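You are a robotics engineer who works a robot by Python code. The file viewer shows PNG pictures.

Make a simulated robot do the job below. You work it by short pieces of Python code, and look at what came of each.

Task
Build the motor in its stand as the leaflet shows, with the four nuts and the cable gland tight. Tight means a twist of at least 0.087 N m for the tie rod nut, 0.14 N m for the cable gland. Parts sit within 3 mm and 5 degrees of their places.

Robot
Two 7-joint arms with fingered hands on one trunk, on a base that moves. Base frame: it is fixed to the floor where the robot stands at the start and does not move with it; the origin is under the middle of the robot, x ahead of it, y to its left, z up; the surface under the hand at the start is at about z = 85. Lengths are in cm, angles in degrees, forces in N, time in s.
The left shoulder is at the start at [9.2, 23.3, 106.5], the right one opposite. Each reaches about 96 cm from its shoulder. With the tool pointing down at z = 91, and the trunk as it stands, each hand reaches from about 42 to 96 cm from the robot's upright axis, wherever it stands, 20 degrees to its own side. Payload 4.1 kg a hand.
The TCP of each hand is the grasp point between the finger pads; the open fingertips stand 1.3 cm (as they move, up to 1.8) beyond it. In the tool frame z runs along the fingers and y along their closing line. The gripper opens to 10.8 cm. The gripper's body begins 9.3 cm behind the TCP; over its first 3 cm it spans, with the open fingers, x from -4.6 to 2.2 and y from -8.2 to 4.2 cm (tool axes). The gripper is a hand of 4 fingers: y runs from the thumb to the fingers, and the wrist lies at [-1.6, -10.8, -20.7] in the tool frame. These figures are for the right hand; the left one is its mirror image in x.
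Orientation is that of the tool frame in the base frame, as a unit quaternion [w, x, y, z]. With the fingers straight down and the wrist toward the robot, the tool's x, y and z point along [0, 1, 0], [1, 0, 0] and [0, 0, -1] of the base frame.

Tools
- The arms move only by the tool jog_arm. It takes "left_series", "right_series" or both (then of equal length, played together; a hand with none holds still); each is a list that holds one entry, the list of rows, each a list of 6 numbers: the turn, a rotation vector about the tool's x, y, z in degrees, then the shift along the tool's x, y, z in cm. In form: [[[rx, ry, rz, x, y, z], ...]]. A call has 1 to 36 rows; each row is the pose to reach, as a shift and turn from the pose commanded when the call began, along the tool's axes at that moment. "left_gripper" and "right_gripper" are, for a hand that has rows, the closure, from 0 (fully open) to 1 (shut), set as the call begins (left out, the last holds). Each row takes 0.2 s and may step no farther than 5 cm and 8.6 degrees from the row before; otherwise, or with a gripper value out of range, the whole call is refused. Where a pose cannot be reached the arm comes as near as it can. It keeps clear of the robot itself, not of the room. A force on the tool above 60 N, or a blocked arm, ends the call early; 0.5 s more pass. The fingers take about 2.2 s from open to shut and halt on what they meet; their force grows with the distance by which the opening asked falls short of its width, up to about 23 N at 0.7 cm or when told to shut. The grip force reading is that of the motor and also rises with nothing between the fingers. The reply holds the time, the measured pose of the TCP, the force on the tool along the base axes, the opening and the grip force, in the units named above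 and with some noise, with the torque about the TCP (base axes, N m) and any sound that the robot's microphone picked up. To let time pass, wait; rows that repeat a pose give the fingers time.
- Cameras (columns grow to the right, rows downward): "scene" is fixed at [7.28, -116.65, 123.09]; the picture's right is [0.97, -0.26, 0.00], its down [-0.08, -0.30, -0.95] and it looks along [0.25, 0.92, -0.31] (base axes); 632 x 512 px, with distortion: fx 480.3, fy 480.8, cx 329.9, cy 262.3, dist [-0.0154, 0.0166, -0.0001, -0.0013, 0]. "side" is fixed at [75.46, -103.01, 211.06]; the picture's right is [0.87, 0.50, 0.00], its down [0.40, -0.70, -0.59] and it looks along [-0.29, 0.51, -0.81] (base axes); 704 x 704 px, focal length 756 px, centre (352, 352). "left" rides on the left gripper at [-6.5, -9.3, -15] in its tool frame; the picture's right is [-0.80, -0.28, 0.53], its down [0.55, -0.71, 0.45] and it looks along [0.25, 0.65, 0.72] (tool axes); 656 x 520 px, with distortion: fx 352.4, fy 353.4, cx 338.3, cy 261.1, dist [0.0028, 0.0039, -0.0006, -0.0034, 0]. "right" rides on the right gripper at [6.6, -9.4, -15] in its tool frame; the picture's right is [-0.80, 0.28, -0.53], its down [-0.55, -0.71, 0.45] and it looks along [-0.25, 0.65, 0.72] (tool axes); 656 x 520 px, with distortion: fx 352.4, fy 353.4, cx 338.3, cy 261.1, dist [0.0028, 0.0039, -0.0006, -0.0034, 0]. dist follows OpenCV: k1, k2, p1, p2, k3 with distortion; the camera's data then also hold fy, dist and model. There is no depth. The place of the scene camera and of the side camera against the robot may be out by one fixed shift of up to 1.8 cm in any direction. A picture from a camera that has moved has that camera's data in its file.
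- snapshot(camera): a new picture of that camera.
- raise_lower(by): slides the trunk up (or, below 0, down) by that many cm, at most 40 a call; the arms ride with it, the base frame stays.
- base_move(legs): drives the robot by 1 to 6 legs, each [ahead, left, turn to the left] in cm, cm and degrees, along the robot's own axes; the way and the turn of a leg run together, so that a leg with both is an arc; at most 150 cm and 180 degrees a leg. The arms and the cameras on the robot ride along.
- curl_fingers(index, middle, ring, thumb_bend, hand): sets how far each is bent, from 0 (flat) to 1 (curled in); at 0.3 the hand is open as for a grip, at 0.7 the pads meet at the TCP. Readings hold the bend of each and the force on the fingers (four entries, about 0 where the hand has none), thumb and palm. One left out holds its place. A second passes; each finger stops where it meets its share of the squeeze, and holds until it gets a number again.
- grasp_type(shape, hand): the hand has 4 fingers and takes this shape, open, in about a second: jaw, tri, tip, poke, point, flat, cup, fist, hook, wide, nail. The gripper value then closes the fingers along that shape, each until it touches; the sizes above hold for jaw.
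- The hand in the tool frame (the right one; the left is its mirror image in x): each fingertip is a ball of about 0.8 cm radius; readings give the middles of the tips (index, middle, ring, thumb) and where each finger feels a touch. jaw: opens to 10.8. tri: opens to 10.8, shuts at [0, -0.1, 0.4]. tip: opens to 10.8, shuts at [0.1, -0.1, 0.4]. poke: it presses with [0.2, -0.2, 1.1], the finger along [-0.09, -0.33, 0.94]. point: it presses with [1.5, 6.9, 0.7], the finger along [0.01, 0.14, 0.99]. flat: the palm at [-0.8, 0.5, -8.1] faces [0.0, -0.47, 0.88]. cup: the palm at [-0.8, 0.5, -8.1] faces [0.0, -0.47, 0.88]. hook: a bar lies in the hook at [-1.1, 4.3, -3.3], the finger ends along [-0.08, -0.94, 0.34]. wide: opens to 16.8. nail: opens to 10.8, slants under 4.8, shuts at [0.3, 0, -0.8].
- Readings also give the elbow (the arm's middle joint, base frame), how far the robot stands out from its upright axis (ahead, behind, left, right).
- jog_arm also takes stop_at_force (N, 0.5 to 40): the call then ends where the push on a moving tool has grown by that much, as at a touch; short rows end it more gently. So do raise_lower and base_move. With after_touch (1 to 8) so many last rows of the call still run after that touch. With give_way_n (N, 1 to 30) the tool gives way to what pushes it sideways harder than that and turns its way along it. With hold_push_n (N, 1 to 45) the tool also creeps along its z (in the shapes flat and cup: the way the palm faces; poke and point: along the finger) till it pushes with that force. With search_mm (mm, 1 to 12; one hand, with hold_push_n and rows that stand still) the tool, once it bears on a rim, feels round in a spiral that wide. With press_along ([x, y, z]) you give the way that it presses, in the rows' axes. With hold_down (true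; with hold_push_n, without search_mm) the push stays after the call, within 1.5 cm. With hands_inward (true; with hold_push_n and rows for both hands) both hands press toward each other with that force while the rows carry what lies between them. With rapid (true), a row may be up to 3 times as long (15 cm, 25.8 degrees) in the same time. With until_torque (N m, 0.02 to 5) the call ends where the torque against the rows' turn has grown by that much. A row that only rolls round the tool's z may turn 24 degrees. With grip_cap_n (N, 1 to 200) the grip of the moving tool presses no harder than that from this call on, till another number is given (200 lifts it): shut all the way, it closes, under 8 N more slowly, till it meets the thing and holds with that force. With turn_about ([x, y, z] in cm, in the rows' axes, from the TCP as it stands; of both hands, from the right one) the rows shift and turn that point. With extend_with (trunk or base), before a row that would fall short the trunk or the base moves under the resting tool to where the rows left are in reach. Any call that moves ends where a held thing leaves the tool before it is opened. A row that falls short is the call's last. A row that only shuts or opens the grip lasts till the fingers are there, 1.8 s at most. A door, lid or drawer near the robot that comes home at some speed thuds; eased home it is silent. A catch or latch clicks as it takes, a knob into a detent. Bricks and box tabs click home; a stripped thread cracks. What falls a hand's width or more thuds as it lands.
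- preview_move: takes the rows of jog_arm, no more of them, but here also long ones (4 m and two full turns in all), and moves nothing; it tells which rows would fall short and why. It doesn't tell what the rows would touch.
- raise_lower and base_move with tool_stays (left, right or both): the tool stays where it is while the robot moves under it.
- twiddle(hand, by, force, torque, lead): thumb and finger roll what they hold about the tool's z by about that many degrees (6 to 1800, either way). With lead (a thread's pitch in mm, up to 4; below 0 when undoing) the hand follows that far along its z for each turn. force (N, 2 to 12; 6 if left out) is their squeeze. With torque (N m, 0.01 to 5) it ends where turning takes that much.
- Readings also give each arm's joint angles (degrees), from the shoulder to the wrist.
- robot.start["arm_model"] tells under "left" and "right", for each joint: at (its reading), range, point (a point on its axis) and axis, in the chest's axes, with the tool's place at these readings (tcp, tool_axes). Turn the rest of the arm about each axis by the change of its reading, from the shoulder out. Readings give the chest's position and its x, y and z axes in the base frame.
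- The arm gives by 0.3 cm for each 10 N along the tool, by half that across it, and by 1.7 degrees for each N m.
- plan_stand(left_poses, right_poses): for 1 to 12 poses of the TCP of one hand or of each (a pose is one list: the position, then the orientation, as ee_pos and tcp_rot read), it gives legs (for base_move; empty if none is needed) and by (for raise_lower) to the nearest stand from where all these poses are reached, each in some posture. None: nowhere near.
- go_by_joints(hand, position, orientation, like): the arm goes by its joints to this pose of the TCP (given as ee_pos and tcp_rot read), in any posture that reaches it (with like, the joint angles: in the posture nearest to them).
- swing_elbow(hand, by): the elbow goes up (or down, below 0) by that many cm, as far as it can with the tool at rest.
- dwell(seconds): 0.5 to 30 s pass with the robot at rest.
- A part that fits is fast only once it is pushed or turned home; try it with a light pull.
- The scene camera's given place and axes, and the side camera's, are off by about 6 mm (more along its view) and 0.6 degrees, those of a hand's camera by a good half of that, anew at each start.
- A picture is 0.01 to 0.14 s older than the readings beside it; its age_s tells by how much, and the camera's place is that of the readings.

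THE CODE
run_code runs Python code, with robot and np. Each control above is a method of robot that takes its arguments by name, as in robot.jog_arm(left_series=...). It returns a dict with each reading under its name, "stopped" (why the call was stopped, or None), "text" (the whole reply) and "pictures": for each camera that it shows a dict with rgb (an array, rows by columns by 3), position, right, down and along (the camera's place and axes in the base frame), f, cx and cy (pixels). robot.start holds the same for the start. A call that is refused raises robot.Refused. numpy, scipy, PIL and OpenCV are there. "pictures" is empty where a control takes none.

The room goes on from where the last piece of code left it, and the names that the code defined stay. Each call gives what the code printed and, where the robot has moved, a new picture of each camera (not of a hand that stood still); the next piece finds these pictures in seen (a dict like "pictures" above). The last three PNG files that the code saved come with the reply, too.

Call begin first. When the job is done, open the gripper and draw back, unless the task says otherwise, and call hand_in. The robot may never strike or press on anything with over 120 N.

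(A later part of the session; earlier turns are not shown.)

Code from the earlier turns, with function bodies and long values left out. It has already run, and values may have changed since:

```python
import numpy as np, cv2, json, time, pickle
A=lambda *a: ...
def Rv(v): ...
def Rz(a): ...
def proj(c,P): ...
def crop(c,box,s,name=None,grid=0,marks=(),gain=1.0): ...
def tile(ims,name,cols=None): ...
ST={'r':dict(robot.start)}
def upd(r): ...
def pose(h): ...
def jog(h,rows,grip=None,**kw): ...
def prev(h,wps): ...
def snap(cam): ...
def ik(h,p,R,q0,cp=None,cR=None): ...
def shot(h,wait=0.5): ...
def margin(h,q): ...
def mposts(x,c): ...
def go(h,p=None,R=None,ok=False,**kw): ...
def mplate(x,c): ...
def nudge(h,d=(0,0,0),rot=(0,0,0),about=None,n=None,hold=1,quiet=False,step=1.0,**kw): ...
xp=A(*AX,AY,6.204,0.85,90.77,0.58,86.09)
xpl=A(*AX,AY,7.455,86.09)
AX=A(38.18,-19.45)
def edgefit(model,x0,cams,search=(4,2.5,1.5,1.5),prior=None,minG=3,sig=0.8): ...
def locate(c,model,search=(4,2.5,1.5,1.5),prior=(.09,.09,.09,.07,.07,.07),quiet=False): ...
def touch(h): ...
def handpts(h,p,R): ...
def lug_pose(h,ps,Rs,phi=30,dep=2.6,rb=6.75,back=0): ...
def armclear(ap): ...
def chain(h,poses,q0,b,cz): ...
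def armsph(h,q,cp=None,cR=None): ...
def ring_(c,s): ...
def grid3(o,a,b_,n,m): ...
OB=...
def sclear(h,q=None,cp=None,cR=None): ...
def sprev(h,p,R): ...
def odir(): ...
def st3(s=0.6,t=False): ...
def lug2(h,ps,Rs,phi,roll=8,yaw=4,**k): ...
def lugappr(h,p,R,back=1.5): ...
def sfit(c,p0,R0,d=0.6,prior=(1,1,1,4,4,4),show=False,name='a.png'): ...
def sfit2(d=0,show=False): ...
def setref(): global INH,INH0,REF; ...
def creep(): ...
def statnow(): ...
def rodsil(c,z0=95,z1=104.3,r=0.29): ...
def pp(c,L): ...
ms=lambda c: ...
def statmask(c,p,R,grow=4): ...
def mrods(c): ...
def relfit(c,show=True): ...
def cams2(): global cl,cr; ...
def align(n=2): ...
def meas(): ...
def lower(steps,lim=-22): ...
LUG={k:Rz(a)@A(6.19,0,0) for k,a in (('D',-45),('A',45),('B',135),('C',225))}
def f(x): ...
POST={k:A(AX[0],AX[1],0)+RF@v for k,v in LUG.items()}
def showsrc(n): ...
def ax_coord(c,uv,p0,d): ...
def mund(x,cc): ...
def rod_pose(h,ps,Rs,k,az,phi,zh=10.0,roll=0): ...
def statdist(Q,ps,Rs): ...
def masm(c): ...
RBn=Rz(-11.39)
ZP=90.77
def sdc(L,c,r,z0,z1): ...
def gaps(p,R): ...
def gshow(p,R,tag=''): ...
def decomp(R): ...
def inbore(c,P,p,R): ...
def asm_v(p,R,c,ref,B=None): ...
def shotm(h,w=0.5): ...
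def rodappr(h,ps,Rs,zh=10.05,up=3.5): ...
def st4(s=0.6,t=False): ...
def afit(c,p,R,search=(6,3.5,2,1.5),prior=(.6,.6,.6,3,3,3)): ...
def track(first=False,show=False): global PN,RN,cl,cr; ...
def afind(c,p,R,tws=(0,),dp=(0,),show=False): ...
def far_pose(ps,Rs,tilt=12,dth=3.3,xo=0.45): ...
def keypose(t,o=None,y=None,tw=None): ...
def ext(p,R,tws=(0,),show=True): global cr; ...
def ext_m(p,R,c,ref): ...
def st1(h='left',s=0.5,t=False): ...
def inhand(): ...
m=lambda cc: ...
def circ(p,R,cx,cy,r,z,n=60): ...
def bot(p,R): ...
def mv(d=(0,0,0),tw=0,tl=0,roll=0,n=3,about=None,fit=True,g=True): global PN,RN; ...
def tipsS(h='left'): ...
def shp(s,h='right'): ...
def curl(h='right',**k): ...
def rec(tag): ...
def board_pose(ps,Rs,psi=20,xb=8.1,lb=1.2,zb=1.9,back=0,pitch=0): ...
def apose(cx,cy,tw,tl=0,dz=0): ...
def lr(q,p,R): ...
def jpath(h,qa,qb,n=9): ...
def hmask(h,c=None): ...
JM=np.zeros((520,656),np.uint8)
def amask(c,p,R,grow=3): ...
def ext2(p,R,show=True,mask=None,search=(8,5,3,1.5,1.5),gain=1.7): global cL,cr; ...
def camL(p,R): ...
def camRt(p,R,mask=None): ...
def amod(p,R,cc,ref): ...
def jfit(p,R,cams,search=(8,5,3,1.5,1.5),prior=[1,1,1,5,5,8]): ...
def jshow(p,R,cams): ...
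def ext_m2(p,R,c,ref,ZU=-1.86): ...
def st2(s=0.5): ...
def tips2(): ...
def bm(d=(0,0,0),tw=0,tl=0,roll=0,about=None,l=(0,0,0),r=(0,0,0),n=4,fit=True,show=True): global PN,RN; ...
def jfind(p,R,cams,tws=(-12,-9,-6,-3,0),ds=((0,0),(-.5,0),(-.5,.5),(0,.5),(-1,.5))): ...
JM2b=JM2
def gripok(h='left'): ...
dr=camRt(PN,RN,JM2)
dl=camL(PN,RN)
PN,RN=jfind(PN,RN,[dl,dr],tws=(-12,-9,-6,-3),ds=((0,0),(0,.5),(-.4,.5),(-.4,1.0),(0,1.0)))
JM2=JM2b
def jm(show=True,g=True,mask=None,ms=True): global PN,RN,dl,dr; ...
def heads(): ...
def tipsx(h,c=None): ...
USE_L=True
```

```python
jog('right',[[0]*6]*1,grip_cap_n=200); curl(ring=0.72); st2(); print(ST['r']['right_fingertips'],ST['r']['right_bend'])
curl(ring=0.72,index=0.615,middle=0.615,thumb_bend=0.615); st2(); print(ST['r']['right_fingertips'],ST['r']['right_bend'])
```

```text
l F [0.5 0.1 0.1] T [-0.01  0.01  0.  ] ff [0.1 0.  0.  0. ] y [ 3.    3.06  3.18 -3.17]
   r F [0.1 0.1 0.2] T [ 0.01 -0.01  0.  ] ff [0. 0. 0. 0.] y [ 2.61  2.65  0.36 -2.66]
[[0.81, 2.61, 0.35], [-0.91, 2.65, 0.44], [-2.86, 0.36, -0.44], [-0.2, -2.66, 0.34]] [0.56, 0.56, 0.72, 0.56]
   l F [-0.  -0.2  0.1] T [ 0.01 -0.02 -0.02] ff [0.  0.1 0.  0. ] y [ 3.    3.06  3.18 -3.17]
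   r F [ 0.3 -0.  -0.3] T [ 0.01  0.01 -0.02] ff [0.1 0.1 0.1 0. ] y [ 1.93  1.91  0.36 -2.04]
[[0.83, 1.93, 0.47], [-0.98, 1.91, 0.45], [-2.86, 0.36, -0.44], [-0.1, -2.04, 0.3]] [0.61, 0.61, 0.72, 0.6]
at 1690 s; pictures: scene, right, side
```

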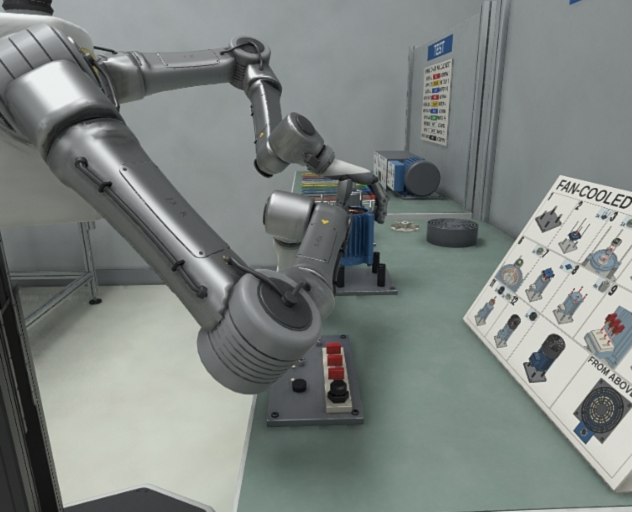

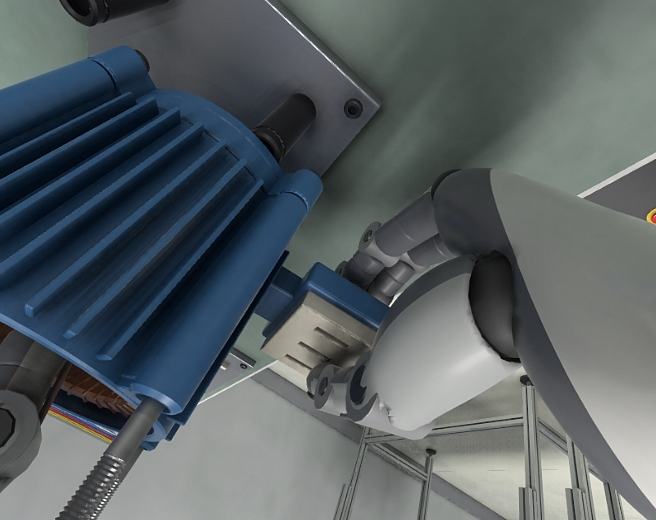

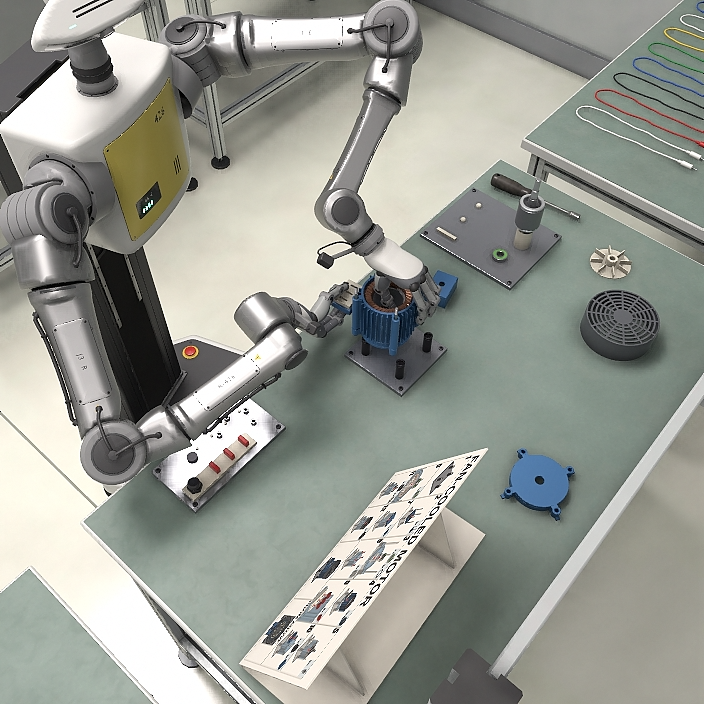

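```python
nudge('right',RBn@A(0.3,0,0),n=2,quiet=True); st2()
nudge('left',A(0,0,9),step=1.0,stop_at_force=3); st2()
def hook_pose(h,ps,Rs,fx=2.3,fy=3.5,psi=0,tip=(0.9,4.3,0.5),back=0,drop=0,pitch=0,ZU=-1.9):
    sg=1 if h=='left' else -1; f=-Rs[:,0]; l=-Rs[:,1]; u=Rs[:,2]; s=np.radians(psi); t=np.radians(pitch)
    zh=-sg*l*np.cos(s)+f*np.sin(s); z=zh*np.cos(t)-u*np.sin(t); y=-u*np.cos(t)-zh*np.sin(t); R=np.array([np.cross(y,z),y,z]).T
    return ps+f*fx+l*fy*sg+u*(ZU-0.75-drop)-R@A(-sg*tip[0],tip[1],tip[2])-zh*back,R
SR=armsph('right',A(ST['r']['right_joint angles'])); HR=handpts('right',*pose('right'))[::60]
def rl(q,p,R):
    S=armsph('left',q); H=handpts('left',p,R)[::60]
    a=np.vstack([S,np.c_[H,np.zeros(len(H))]]); b=np.vstack([SR,np.c_[HR,np.zeros(len(HR))]])
    return float((np.linalg.norm(a[:,None,:3]-b[None,:,:3],axis=2)-a[:,3:4]-b[None,:,3]).min().round(1))
PT,RT=apose(-0.95,-0.19,-6.5,dz=0.35)
for P_,R_ in ((PN,RN),(PT,RT)):
    p,R=hook_pose('left',P_,R_,psi=5); print(p,'lid',np.linalg.norm(handpts('left',p,R)[::20][:,None]-OB['lid'][None],axis=2).min())
    for like in ([32,43,-43,98,-83,59,-60],[32,45,-43,122,85,-58,145],[88,54,-126,120,54,11,160],[98,33,-109,116,85,-40,160],[60,60,-80,100,-60,40,-60]):
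        q,e=ik('left',p,R,like)
        if e<0.1: print(q.round(),'m',round(margin('left',q)),sclear('left',q),'rl',rl(q,p,R))
print(ST['r']['left_joint angles'],OB['lid'].min(0),OB['lid'].max(0))
```

```text
l F [-0.  -0.1  0. ] T [ 0.02 -0.02 -0.01] ff [0.  0.1 0.  0. ] y [ 3.    3.06  3.18 -3.17]
   r F [-0.3  0.4  0.2] T [-0.02  0.02 -0.02] ff [0.1 0.  0.1 0. ] y [ 1.93  1.91  0.36 -2.04]
[l] t=1695 p=[ 39.51 -19.17 108.01] yaw=2.3 tilt=12.4 F=[ 0.  -0.2  0.2] T=[-0.02  0.   -0.02] w=4.62 g=0.0 ff=[0.0, 0.1, 0.1, 0.0, 0.0, 0.1]  
   l F [ 0.  -0.1 -0.4] T [-0.02 -0.01 -0.03] ff [0. 0. 0. 0.] y [ 3.    3.06  3.18 -3.17]
   r F [-0.4  0.   0. ] T [-0.01 -0.01 -0.04] ff [0.1 0.  0.  0.1] y [ 1.93  1.91  0.36 -2.04]
[ 36.95 -14.88  94.45] lid 2.042383157488953
[ 40.  39. -42.  74. -73.  70. -79.] m 45 {'rotor': 9.8, 'rods': 11.4, 'leaf': 46.7, 'lid': 8.5, 'bench': 10.2} rl 8.3
[ 41.  43. -41.  98. 102. -66. 124.] m 46 {'rotor': 12.9, 'rods': 11.4, 'leaf': 46.7, 'lid': 8.5, 'bench': 12.5} rl 8.3
[ 67.  53. -81.  95. 134. -42. 107.] m 30 {'rotor': 13.1, 'rods': 11.4, 'leaf': 46.7, 'lid': 8.5, 'bench': 12.5} rl 8.3
[ 53.  49. -72.  77. -47.  53. -89.] m 62 {'rotor': 10.7, 'rods': 11.4, 'leaf': 46.7, 'lid': 8.5, 'bench': 10.1} rl 8.3
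[ 39.71 -16.14  94.47] lid 2.822934254438499
[ 50.  32. -46.  54. -69.  83. -95.] m 32 {'rotor': 7.1, 'rods': 10.1, 'leaf': 43.6, 'lid': 8.2, 'bench': 10.3} rl 10.9
[ 51.  35. -43.  79. 108. -79. 108.] m 36 {'rotor': 10.8, 'rods': 10.1, 'leaf': 43.6, 'lid': 8.6, 'bench': 12.6} rl 10.9
[ 70.  43. -78.  75. 139. -61.  93.] m 25 {'rotor': 10.8, 'rods': 10.1, 'leaf': 43.6, 'lid': 8.6, 'bench': 12.6} rl 10.9
[  60.   39.  -74.   58.  -44.   70. -102.] m 45 {'rotor': 7.3, 'rods': 10.1, 'leaf': 43.6, 'lid': 8.3, 'bench': 10.4} rl 10.9
[104.9, 44.1, -107.8, 124.8, 38.3, -68.6, 117.6] [35.3 -4.1 89.1] [42.   2.2 89.1]
at 1695 s; pictures: scene, left, side
```

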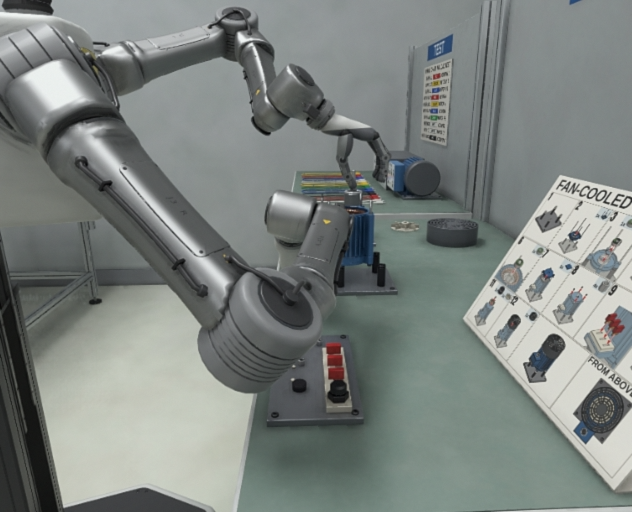

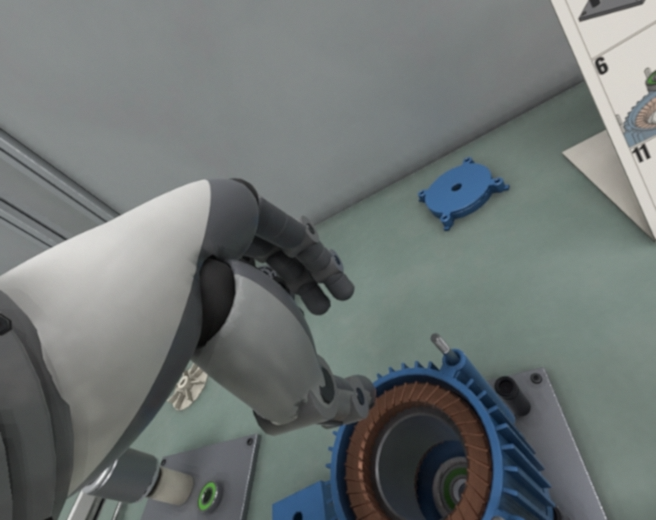

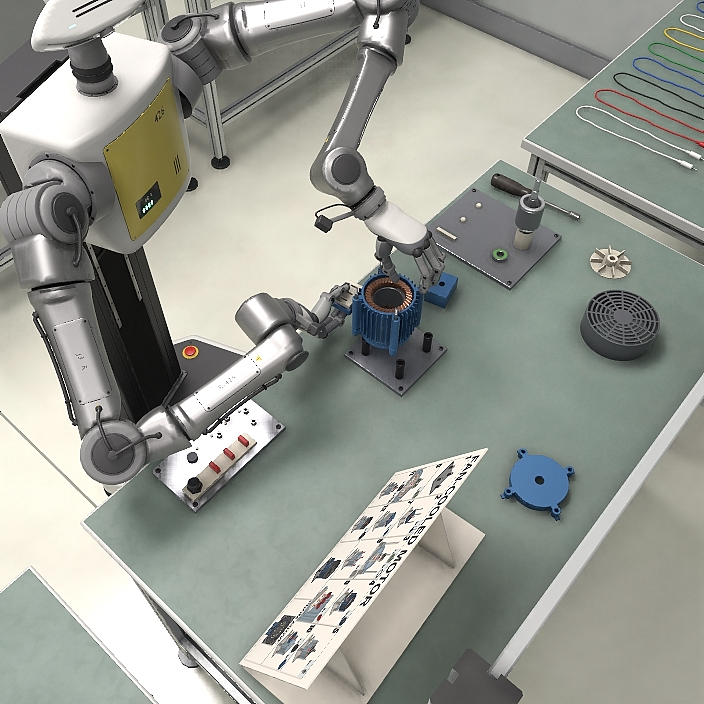

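```python
pH,RH=hook_pose('left',PN,RN,psi=5,back=8); p0,R0=pose('left'); w1=p0+A(-3,10,5); w2=pH+A(0,0,13)
print(w1,w2,prev('left',[(w1,R0),(w2,RH)])[:200])
go('left',w1,R0,quiet=True); go('left',w2,RH,astep=6); print(ST['r']['left_joint angles'],sclear('left'),ST['r']['chest position']); st2()
jog('left',[[0]*6],grip_cap_n=200)
for tb in (0.3,0.15,0.0):
    curl('left',index=0.43,middle=0.43,ring=1.0,thumb_bend=tb); upd(robot.dwell(seconds=0.5)); print(tb,ST['r']['left_fingertips'],ST['r']['left_bend'])
c=snap('left'); crop(c,(0,0,656,520),1.5,gain=1.4).rotate(180).save('a.png')
```

```text
[ 36.53  -9.16 113.  ] [ 36.93  -6.88 107.4 ] every row is in reach
left fingertips at the last pose, as now bent (base frame): [[38.0, -7.4, 104.4], [36.1, -7.4, 104.3], [34.4, -7.0, 104.3], [36.8, -7.3, 110.5]]
[l] t=1702 p=[ 37.05  -6.88 107.34] yaw=-63.3 tilt=90.2 F=[-0.2 -0.5  0. ] T=[0.03 0.   0.  ] w=4.62 g=0.1 ff=[0.1, 0.0, 0.0, 0.0, 0.0, 0.0]  
[78.6, 67.3, -81.6, 97.7, 147.0, -52.6, 104.0] {'rotor': 15.3, 'rods': 21.8, 'leaf': 57.9, 'lid': 22.7, 'bench': 25.7} [-21.87, -27.92, 124.96]
   l F [-0.1 -0.   0.2] T [ 0.03 -0.    0.02] ff [0.1 0.1 0.  0. ] y [ 3.    3.06  3.18 -3.17]
   r F [-0.   0.1 -0.1] T [ 0.04 -0.    0.  ] ff [0.  0.1 0.  0. ] y [ 1.93  1.91  0.36 -2.04]
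0.3 [[-0.91, 4.36, 0.46], [0.95, 4.48, 0.43], [2.46, -2.31, -3.38], [0.67, -6.11, 0.16]] [0.43, 0.43, 0.86, 0.32]
0.15 [[-0.91, 4.36, 0.46], [0.95, 4.48, 0.43], [2.6, -1.91, -5.81], [0.86, -7.42, -0.31]] [0.43, 0.43, 0.95, 0.2]
0.0 [[-0.91, 4.36, 0.46], [0.95, 4.48, 0.43], [2.58, -1.0, -6.73], [0.97, -8.38, -0.84]] [0.43, 0.43, 1.0, 0.0]
at 1709 s; pictures: scene, left, side, a.png
```

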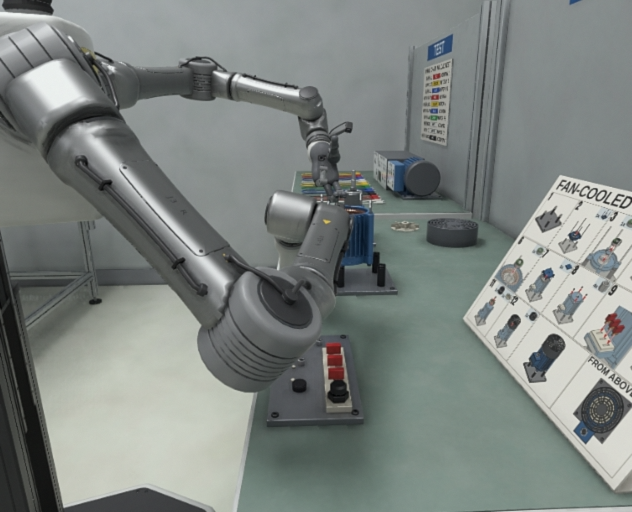

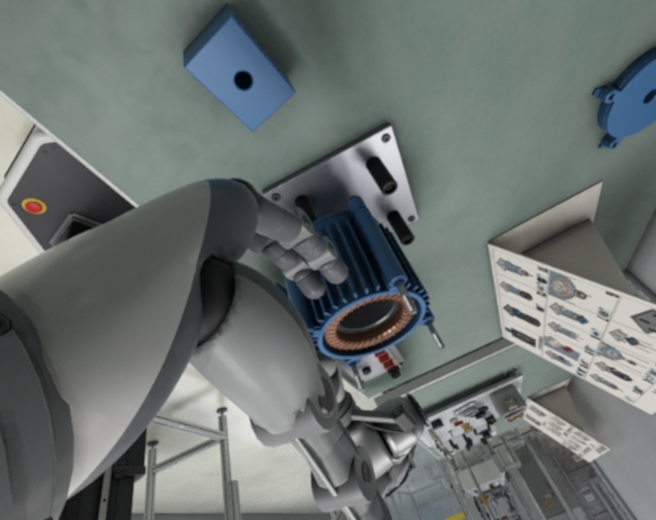

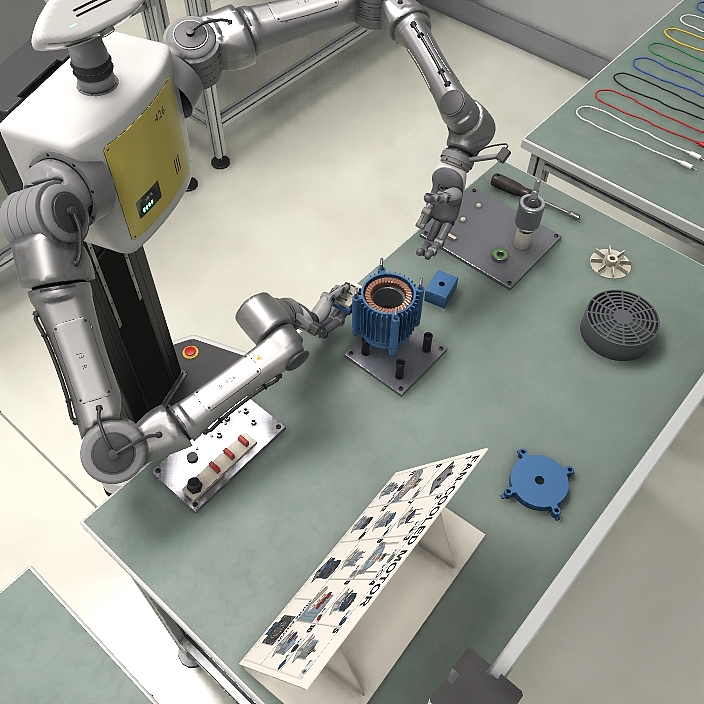

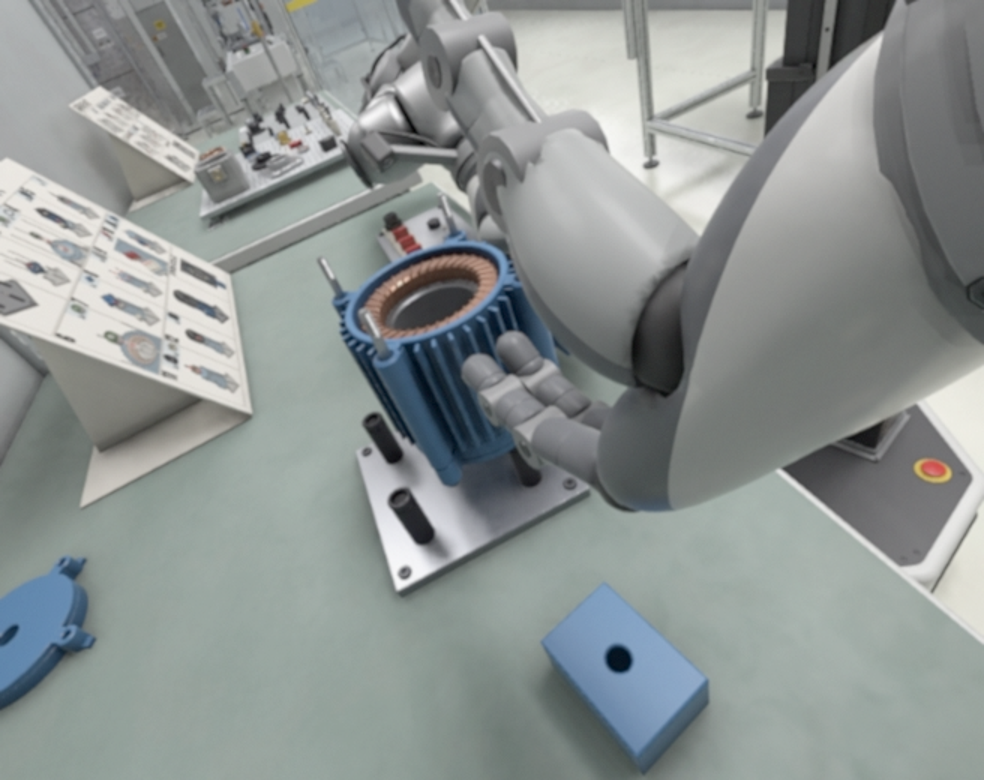

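```python
curl('left',index=0.40,middle=0.40); upd(robot.dwell(seconds=0.5)); TL=A(ST['r']['left_fingertips']); print(TL)
tipL=(0.9,TL[:2,1].mean(),0.45)
p,R=hook_pose('left',PN,RN,fx=2.8,fy=3.0,psi=-6.5,tip=tipL,back=4.8,drop=0.4); sprev('left',p,R)
go('left',p+A(0,1.0,5),R,stop_at_force=4,quiet=True); go('left',p,R,stop_at_force=2.5); st2(); print(ST['r']['left_joint angles'],sclear('left'))
c=shot('left',0); crop(c,(0,0,656,520),1.7,'b.png',gain=1.6,grid=50,marks=[proj(c,s_) for s_,_ in ext_m2(PN,RN,c,(PN,RN))]+[(proj(c,s_),(0,255,0)) for s_,_ in mposts(xp,c)+mplate(xpl,c)])
```

```text
[[-0.98  4.8   0.45]
 [ 0.89  4.8   0.49]
 [ 2.58 -1.   -6.73]
 [ 0.97 -8.38 -0.84]]
   left q [ 70.  49. -81.  77. 144. -62.  89.] e0.00 {'rotor': 6.8, 'rods': 15.4, 'leaf': 49.3, 'lid': 9.0, 'bench': 12.5}
[l] t=1716 p=[ 38.3  -10.59  94.45] yaw=-126.7 tilt=90.4 F=[ 0.8  0.7 -0.3] T=[0.01 0.   0.01] w=11.78 g=0.0 ff=[0.0, 0.1, 0.0, 0.0, 0.0, 0.0]  
   l F [-0.1  0.3 -0.8] T [-0.01  0.01  0.02] ff [0.  0.1 0.  0.1] y [ 4.8   4.8  -1.   -8.38]
   r F [0.2 0.3 0.3] T [ 0.01  0.   -0.01] ff [0.1 0.  0.  0. ] y [ 1.93  1.91  0.36 -2.04]
[69.3, 50.1, -80.4, 78.7, 143.0, -61.3, 89.3] {'rotor': 7.1, 'rods': 15.4, 'leaf': 49.5, 'lid': 9.2, 'bench': 12.7}
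at 1717 s; pictures: scene, left, side, b.png
```

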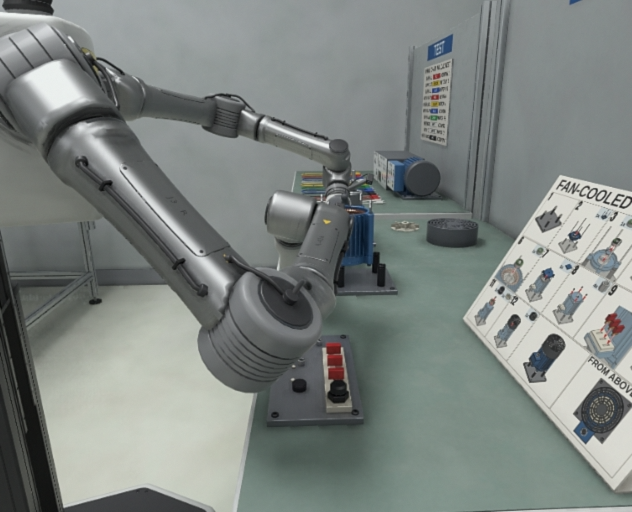

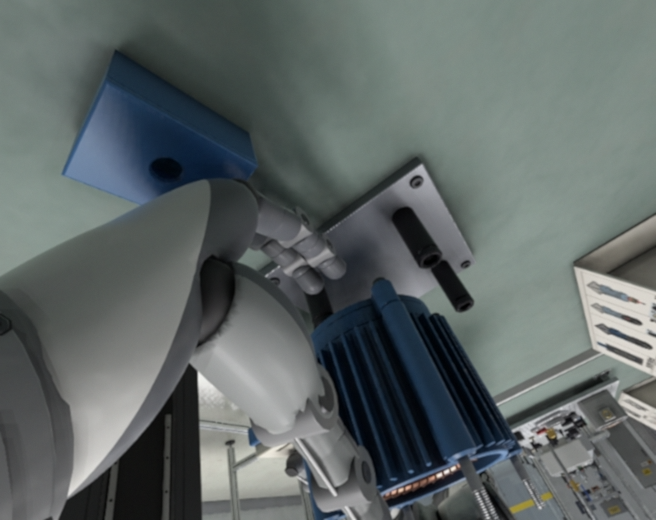

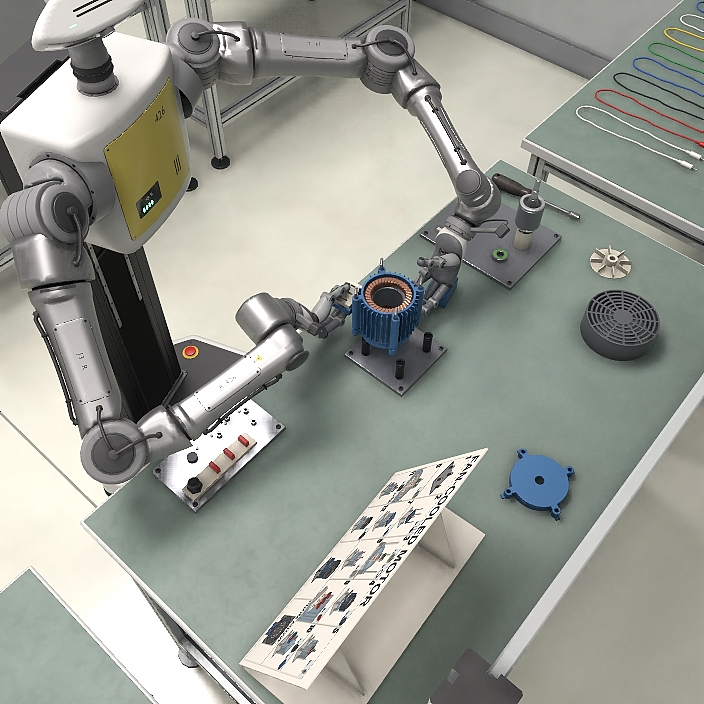

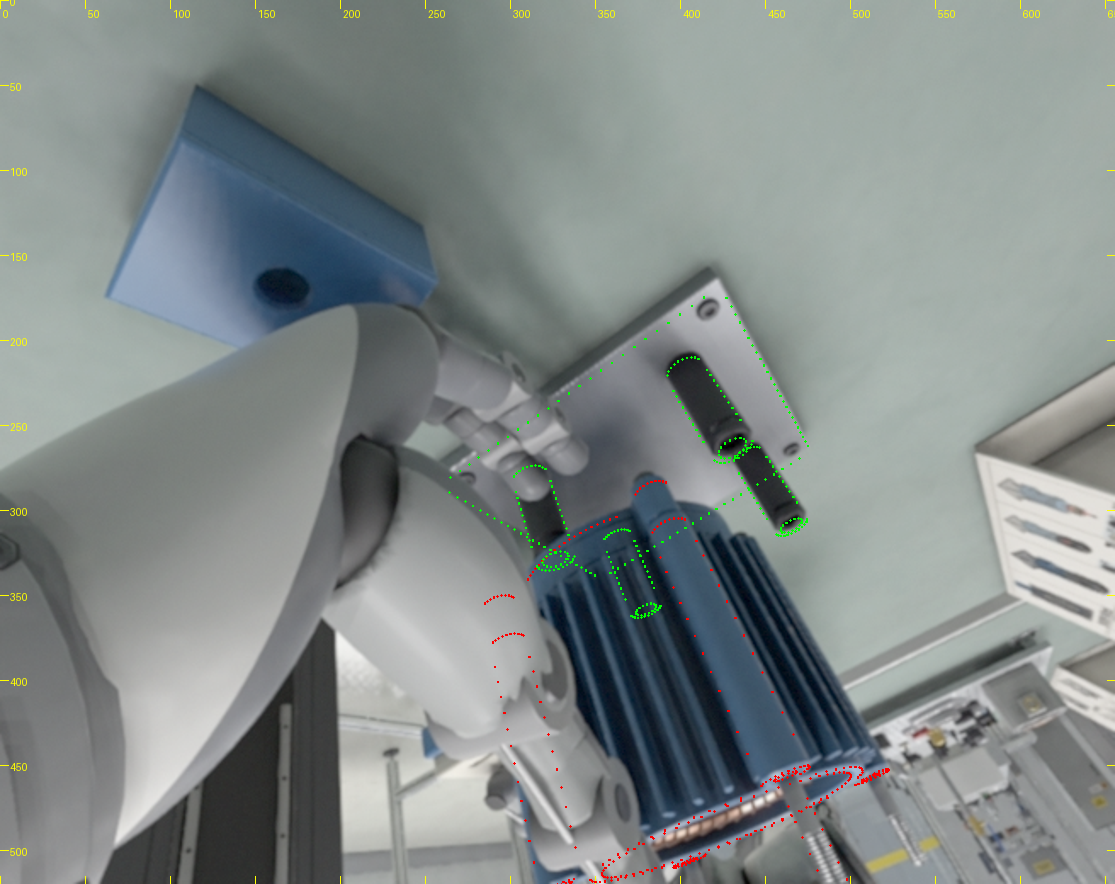

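```python
HKL=np.zeros((520,656),np.uint8); cv2.fillPoly(HKL,[np.array([(0,268),(140,203),(200,176),(250,178),(275,200),(305,203),(325,232),(350,262),(345,282),(326,284),(320,298),(305,298),(312,330),(340,385),(342,420),(378,460),(380,495),(395,520),(0,520)],np.int32)],255)
def camL(p,R):
    c=shot('left',0); c['mask']=HKL; c['vpos']=c['position'].copy()
    m=lambda cc:[a for i,a in enumerate(mposts(xp,cc)) if i//5 in (0,1,3)]+[mplate(xpl,cc)[i] for i in (0,3)]
    c2=dict(c); c2['mask']=np.maximum(c['mask'],amask(c,p,R,8)); d=locate(c2,m,search=(8,6,4,2,1.5),prior=(.25,.25,.25,.15,.15,.15),quiet=True); d['mask']=c['mask']; d['vpos']=c['vpos']; d['m']=m; d['shift']=d['position']-c['position']; return d
def amod(p,R,cc,ref): return ext_m2(p,R,cc,ref)
def jshow(p,R,cams):
    ims=[]
    for c in cams:
        mk=[proj(c,s_) for s_,_ in amod(p,R,c,(p,R))]+[(proj(c,s_),(0,255,0)) for s_,_ in c['m'](c)]
        ims.append(crop(c,(226,0,656,520) if c['hand']=='left' else (0,0,430,520),1.9,gain=1.9,marks=mk).rotate(180))
    tile(ims,'a.png')
jm(mask=JM); print(dl['shift'],(dl['tp']-pose('left')[0])@RBn); tipsx('left'); tipsx('right')
print('bench',((A(ST['r']['left_fingertips'])@dl['tR'].T+dl['tp']-A(*AX,ZP))@RBn).round(2))
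```

```text
fit ['l', 'r'] bottom [-3.03  0.21  0.33] tilt [0.5 0.2] tw 6.4 used 448/864 med 0.55px in 0.52
   heads A(-2.51,-0.25,-0.13)|2.52 B(-2.57,0.73,-0.14)|2.67 C(-3.54,0.67,-0.07)|3.60 D(-3.49,-0.31,-0.06)|3.50  coverA 1.27 D 1.66
[-0.14 -0.3   0.07] [-0.06 -0.27  0.17]
   tips left [[-3.15, -7.44, -3.02], [-1.29, -7.6, -3.02], [-0.43, -15.07, 2.66], [-1.41, -9.16, 10.14]] [0.4, 0.4, 1.0, 0.0]
   tips right [[8.56, -0.32, -0.11], [10.37, -0.45, -0.17], [12.38, 0.26, 1.31], [9.67, -0.28, 3.82]] [0.61, 0.61, 0.72, 0.6]
bench [[-0.73  7.96 -0.94]
 [-2.6   7.92 -0.93]
 [-4.27 15.19  4.81]
 [-2.62  9.37 12.24]]
at 1717 s; pictures: a.png
```

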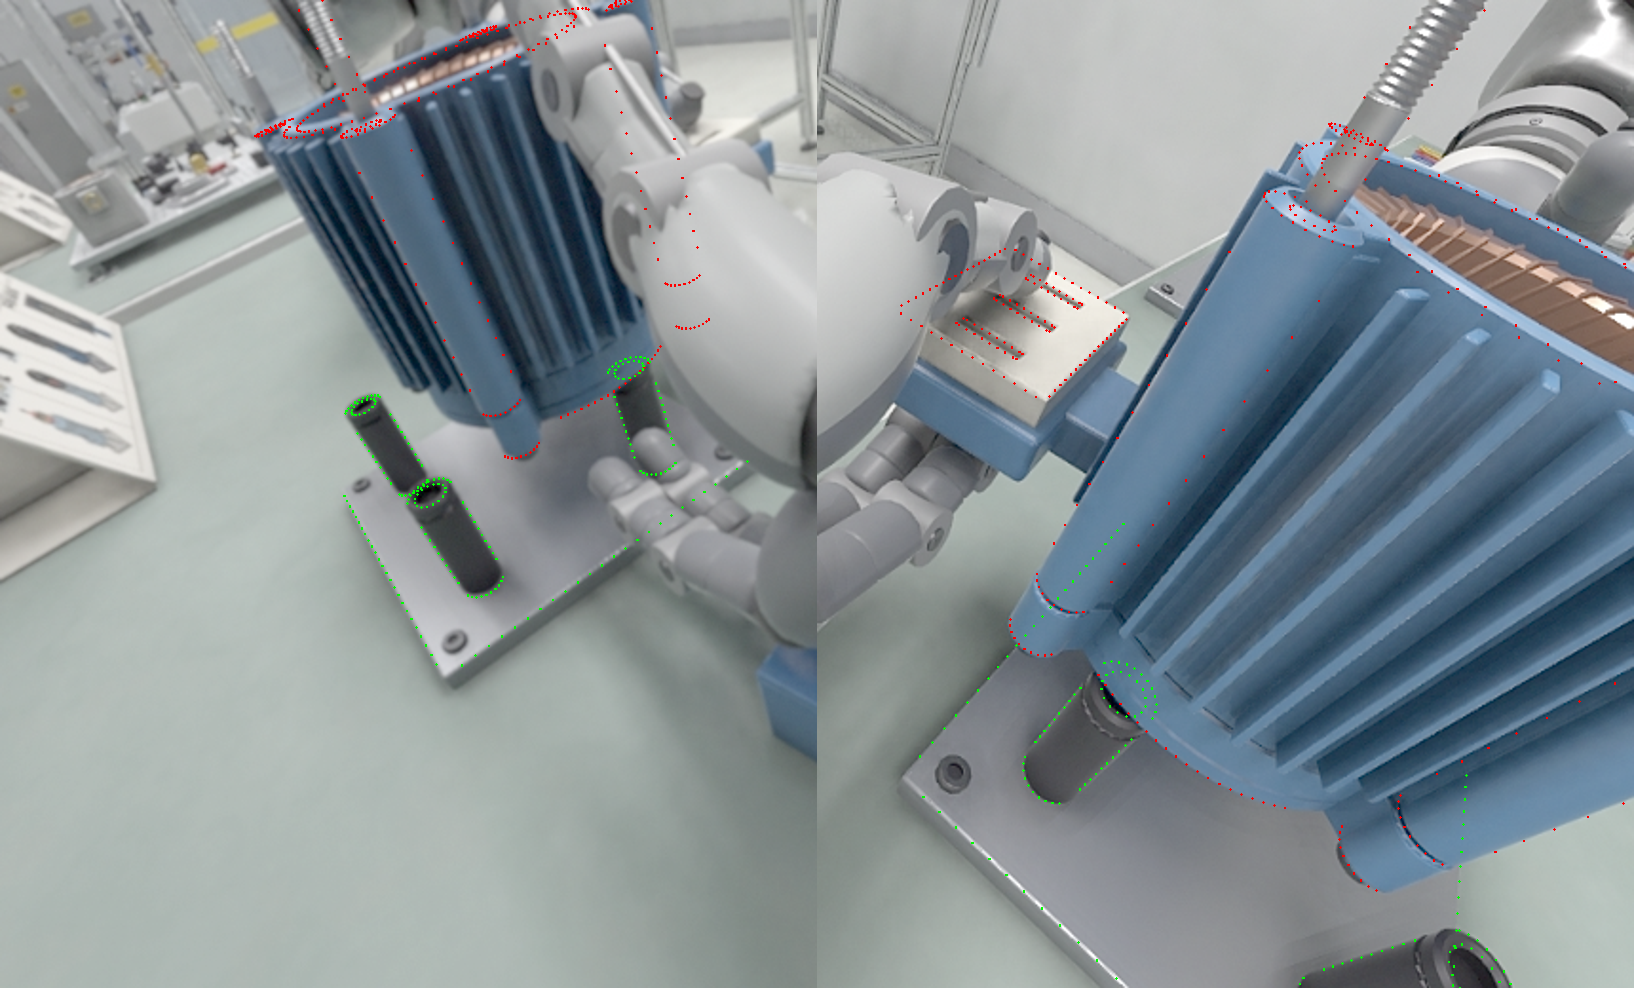

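```python
nudge('left',RBn@A(0.17,0,-0.12),n=1,quiet=True)
nudge('left',RBn@A(0,-4.7,0),step=0.6,stop_at_force=2.0); assert not ST['r']['stopped']; st2()
nudge('left',A(0,0,0.9),step=0.1,stop_at_force=2.5); st2(); touch('left'); jm(mask=JM,ms=False); tipsx('left')
```

```text
[l] t=1720 p=[ 37.79 -14.79  94.62] yaw=-118.8 tilt=90.6 F=[-0.6  0.4  1. ] T=[-0.06  0.01 -0.01] w=11.63 g=0.3 ff=[0.0, 0.0, 0.1, 0.0, 1.3, 0.0] STOP:stopped in row 9 (left hand): the force on the tool changed by as much as was asked 
Traceback (most recent call last):
  File "code290", line 2, in <module>
    nudge('left',RBn@A(0,-4.7,0),step=0.6,stop_at_force=2.0); assert not ST['r']['stopped']; st2()
                                                                     ^^^^^^^^^^^^^^^^^^^^^^
AssertionError
at 1720 s; pictures: scene, left, side
```

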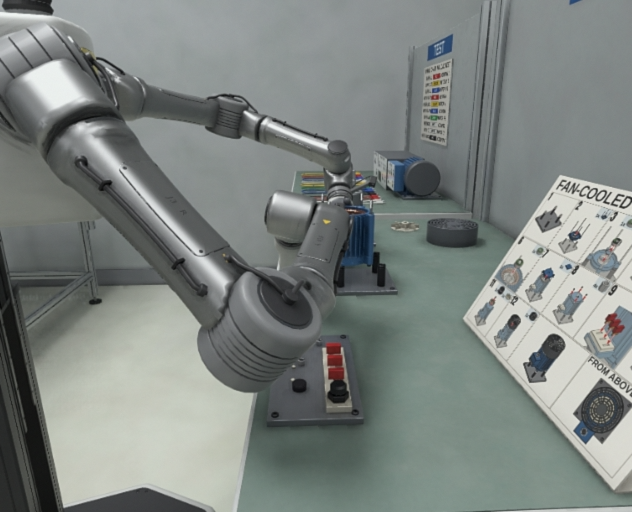

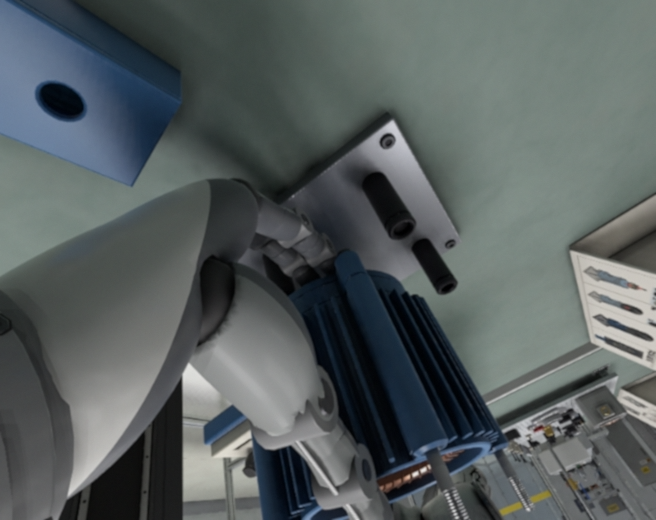

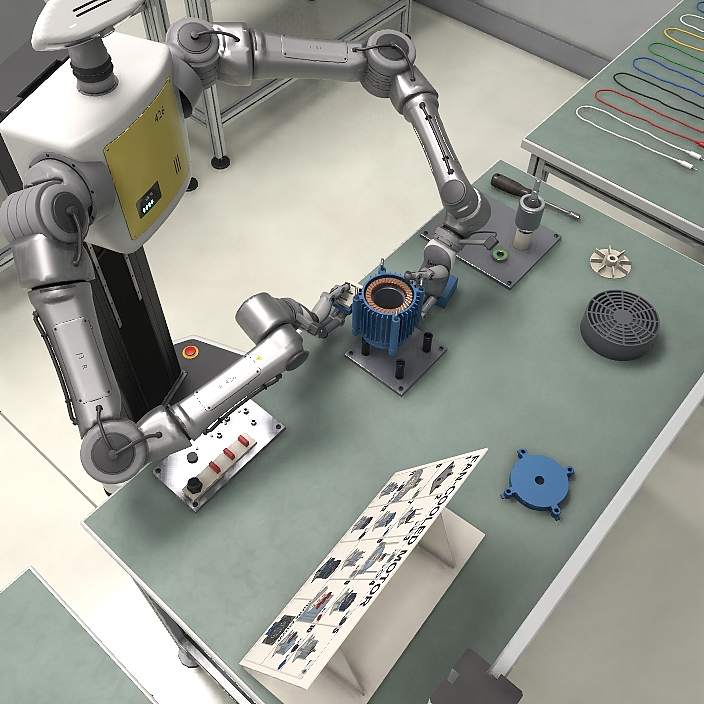

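```python
st2(); touch('left'); jm(mask=JM,ms=False); tipsx('left'); print('bench',((A(ST['r']['left_fingertips'])@dl['tR'].T+dl['tp']-A(*AX,ZP))@RBn).round(2), pose('left')[0])
```

```text
l F [0.3 1.3 3. ] T [-0.04  0.06 -0.03] ff [0.  0.1 0.1 6.1] y [ 4.8   4.8  -1.   -7.89]
   r F [0.3 0.3 0.1] T [ 0.01 -0.01  0.01] ff [0.  0.  0.1 0.3] y [ 1.93  1.91  0.36 -2.04]
  touch [' [-, -, -, [0.85, -7.01, -1.32]]'] tips [[-0.98, 4.8, 0.45], [0.96, -7.89, -0.66]]
   fit ['l', 'r'] bottom [-2.99  0.16  0.34] tilt [0.4 0.7] tw 6.2 used 371/842 med 0.52px in 0.59
   heads A(-2.50,-0.28,-0.08)|2.52 B(-2.55,0.66,-0.17)|2.63 C(-3.49,0.61,-0.10)|3.54 D(-3.44,-0.33,-0.00)|3.46  coverA 1.30 D 1.61
   tips left [[-2.87, -3.41, -2.92], [-1.01, -3.57, -2.93], [-0.06, -11.02, 2.75], [-0.99, -4.92, 9.74]] [0.4, 0.4, 1.0, 0.1]
bench [[-0.52  3.87 -0.88]
 [-2.39  3.82 -0.87]
 [-4.06 11.09  4.88]
 [-2.41  5.07 11.81]] [ 37.81 -14.78  94.66]
at 1720 s; pictures: scene, left, side, a.png
```

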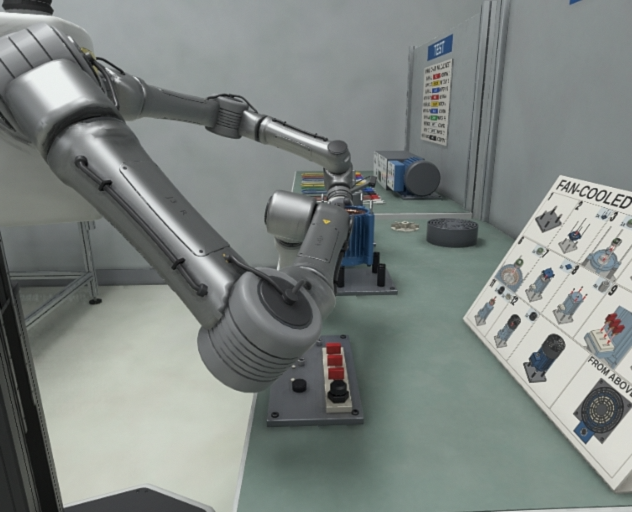

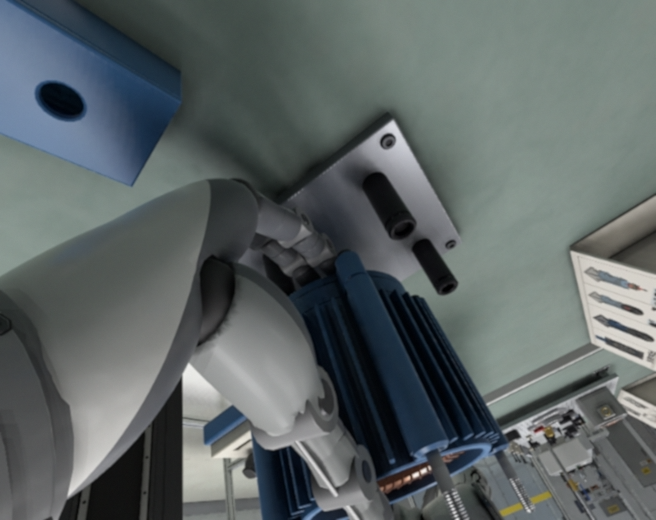

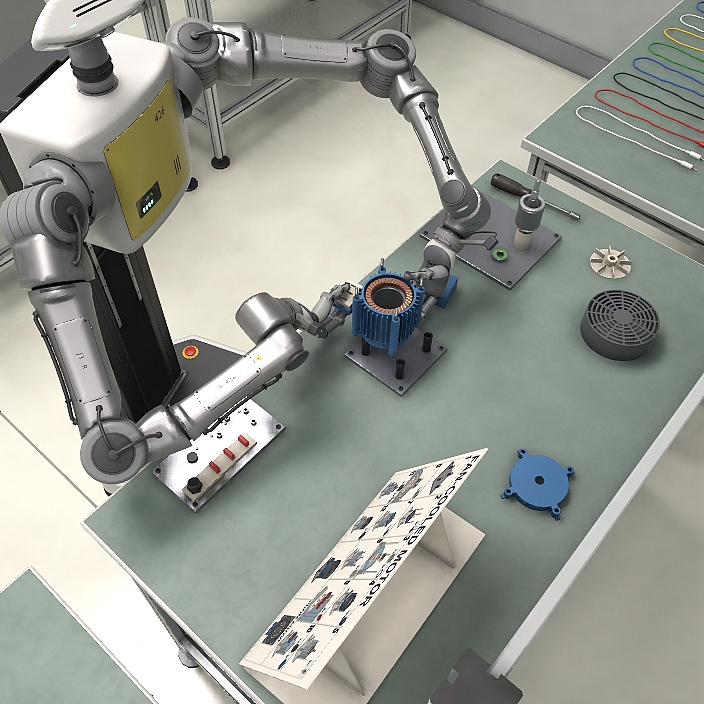

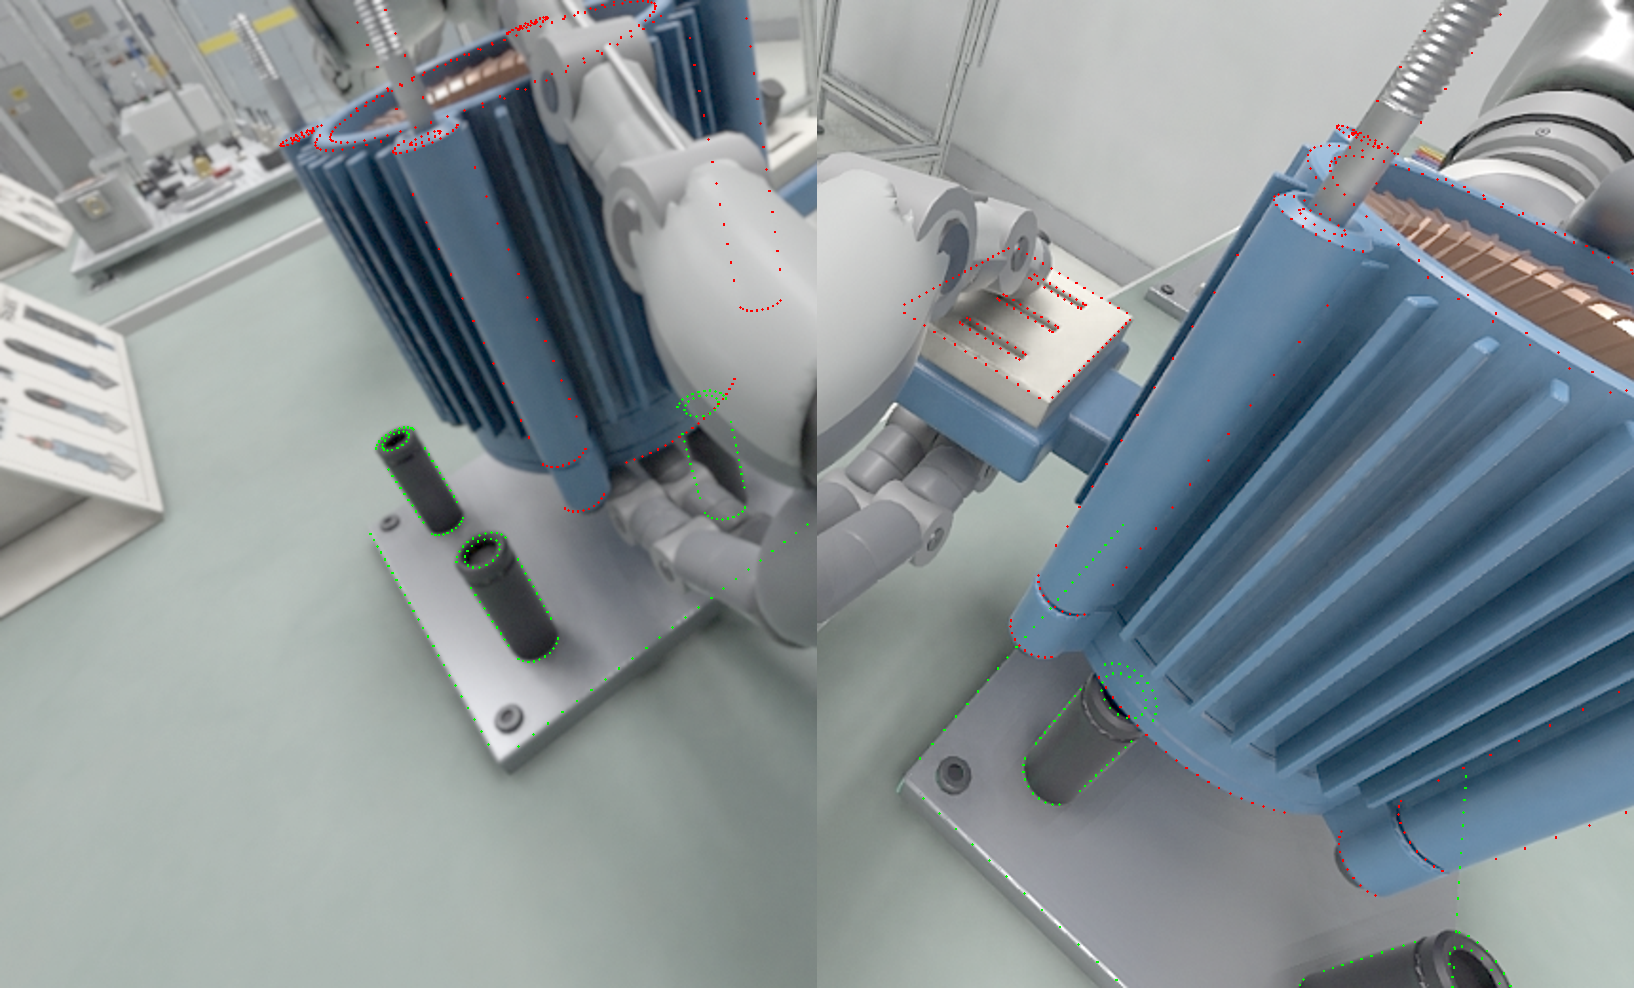

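```python
curl('left',thumb_bend=0.0); st2(); touch('left')
nudge('left',A(0,0,0.25),n=2,quiet=True); st2(); touch('left')
```

```text
l F [-0.1  0.9  1.6] T [-0.03 -0.02  0.02] ff [0.  0.1 0.1 0.7] y [ 4.8   4.8  -1.   -8.39]
   r F [ 0.2 -0.   0.3] T [-0.06  0.02 -0.01] ff [0. 0. 0. 0.] y [ 1.93  1.91  0.36 -2.04]
  touch [' [-, -, -, [0.76, -7.07, -1.36]]'] tips [[-0.98, 4.8, 0.45], [0.93, -8.39, -0.95]]
   l F [-0.1 -0.2  0.8] T [0.02 0.05 0.02] ff [0.  0.  0.  0.5] y [ 4.8   4.8  -1.   -8.19]
   r F [ 0.3  0.2 -0.1] T [ 0.04 -0.    0.  ] ff [0.1 0.  0.  0. ] y [ 1.93  1.91  0.36 -2.04]
  touch [' [-, -, -, [0.83, -6.93, -1.37]]'] tips [[-0.98, 4.8, 0.45], [1.0, -8.19, -0.78]]
at 1724 s; pictures: scene, left, side
```

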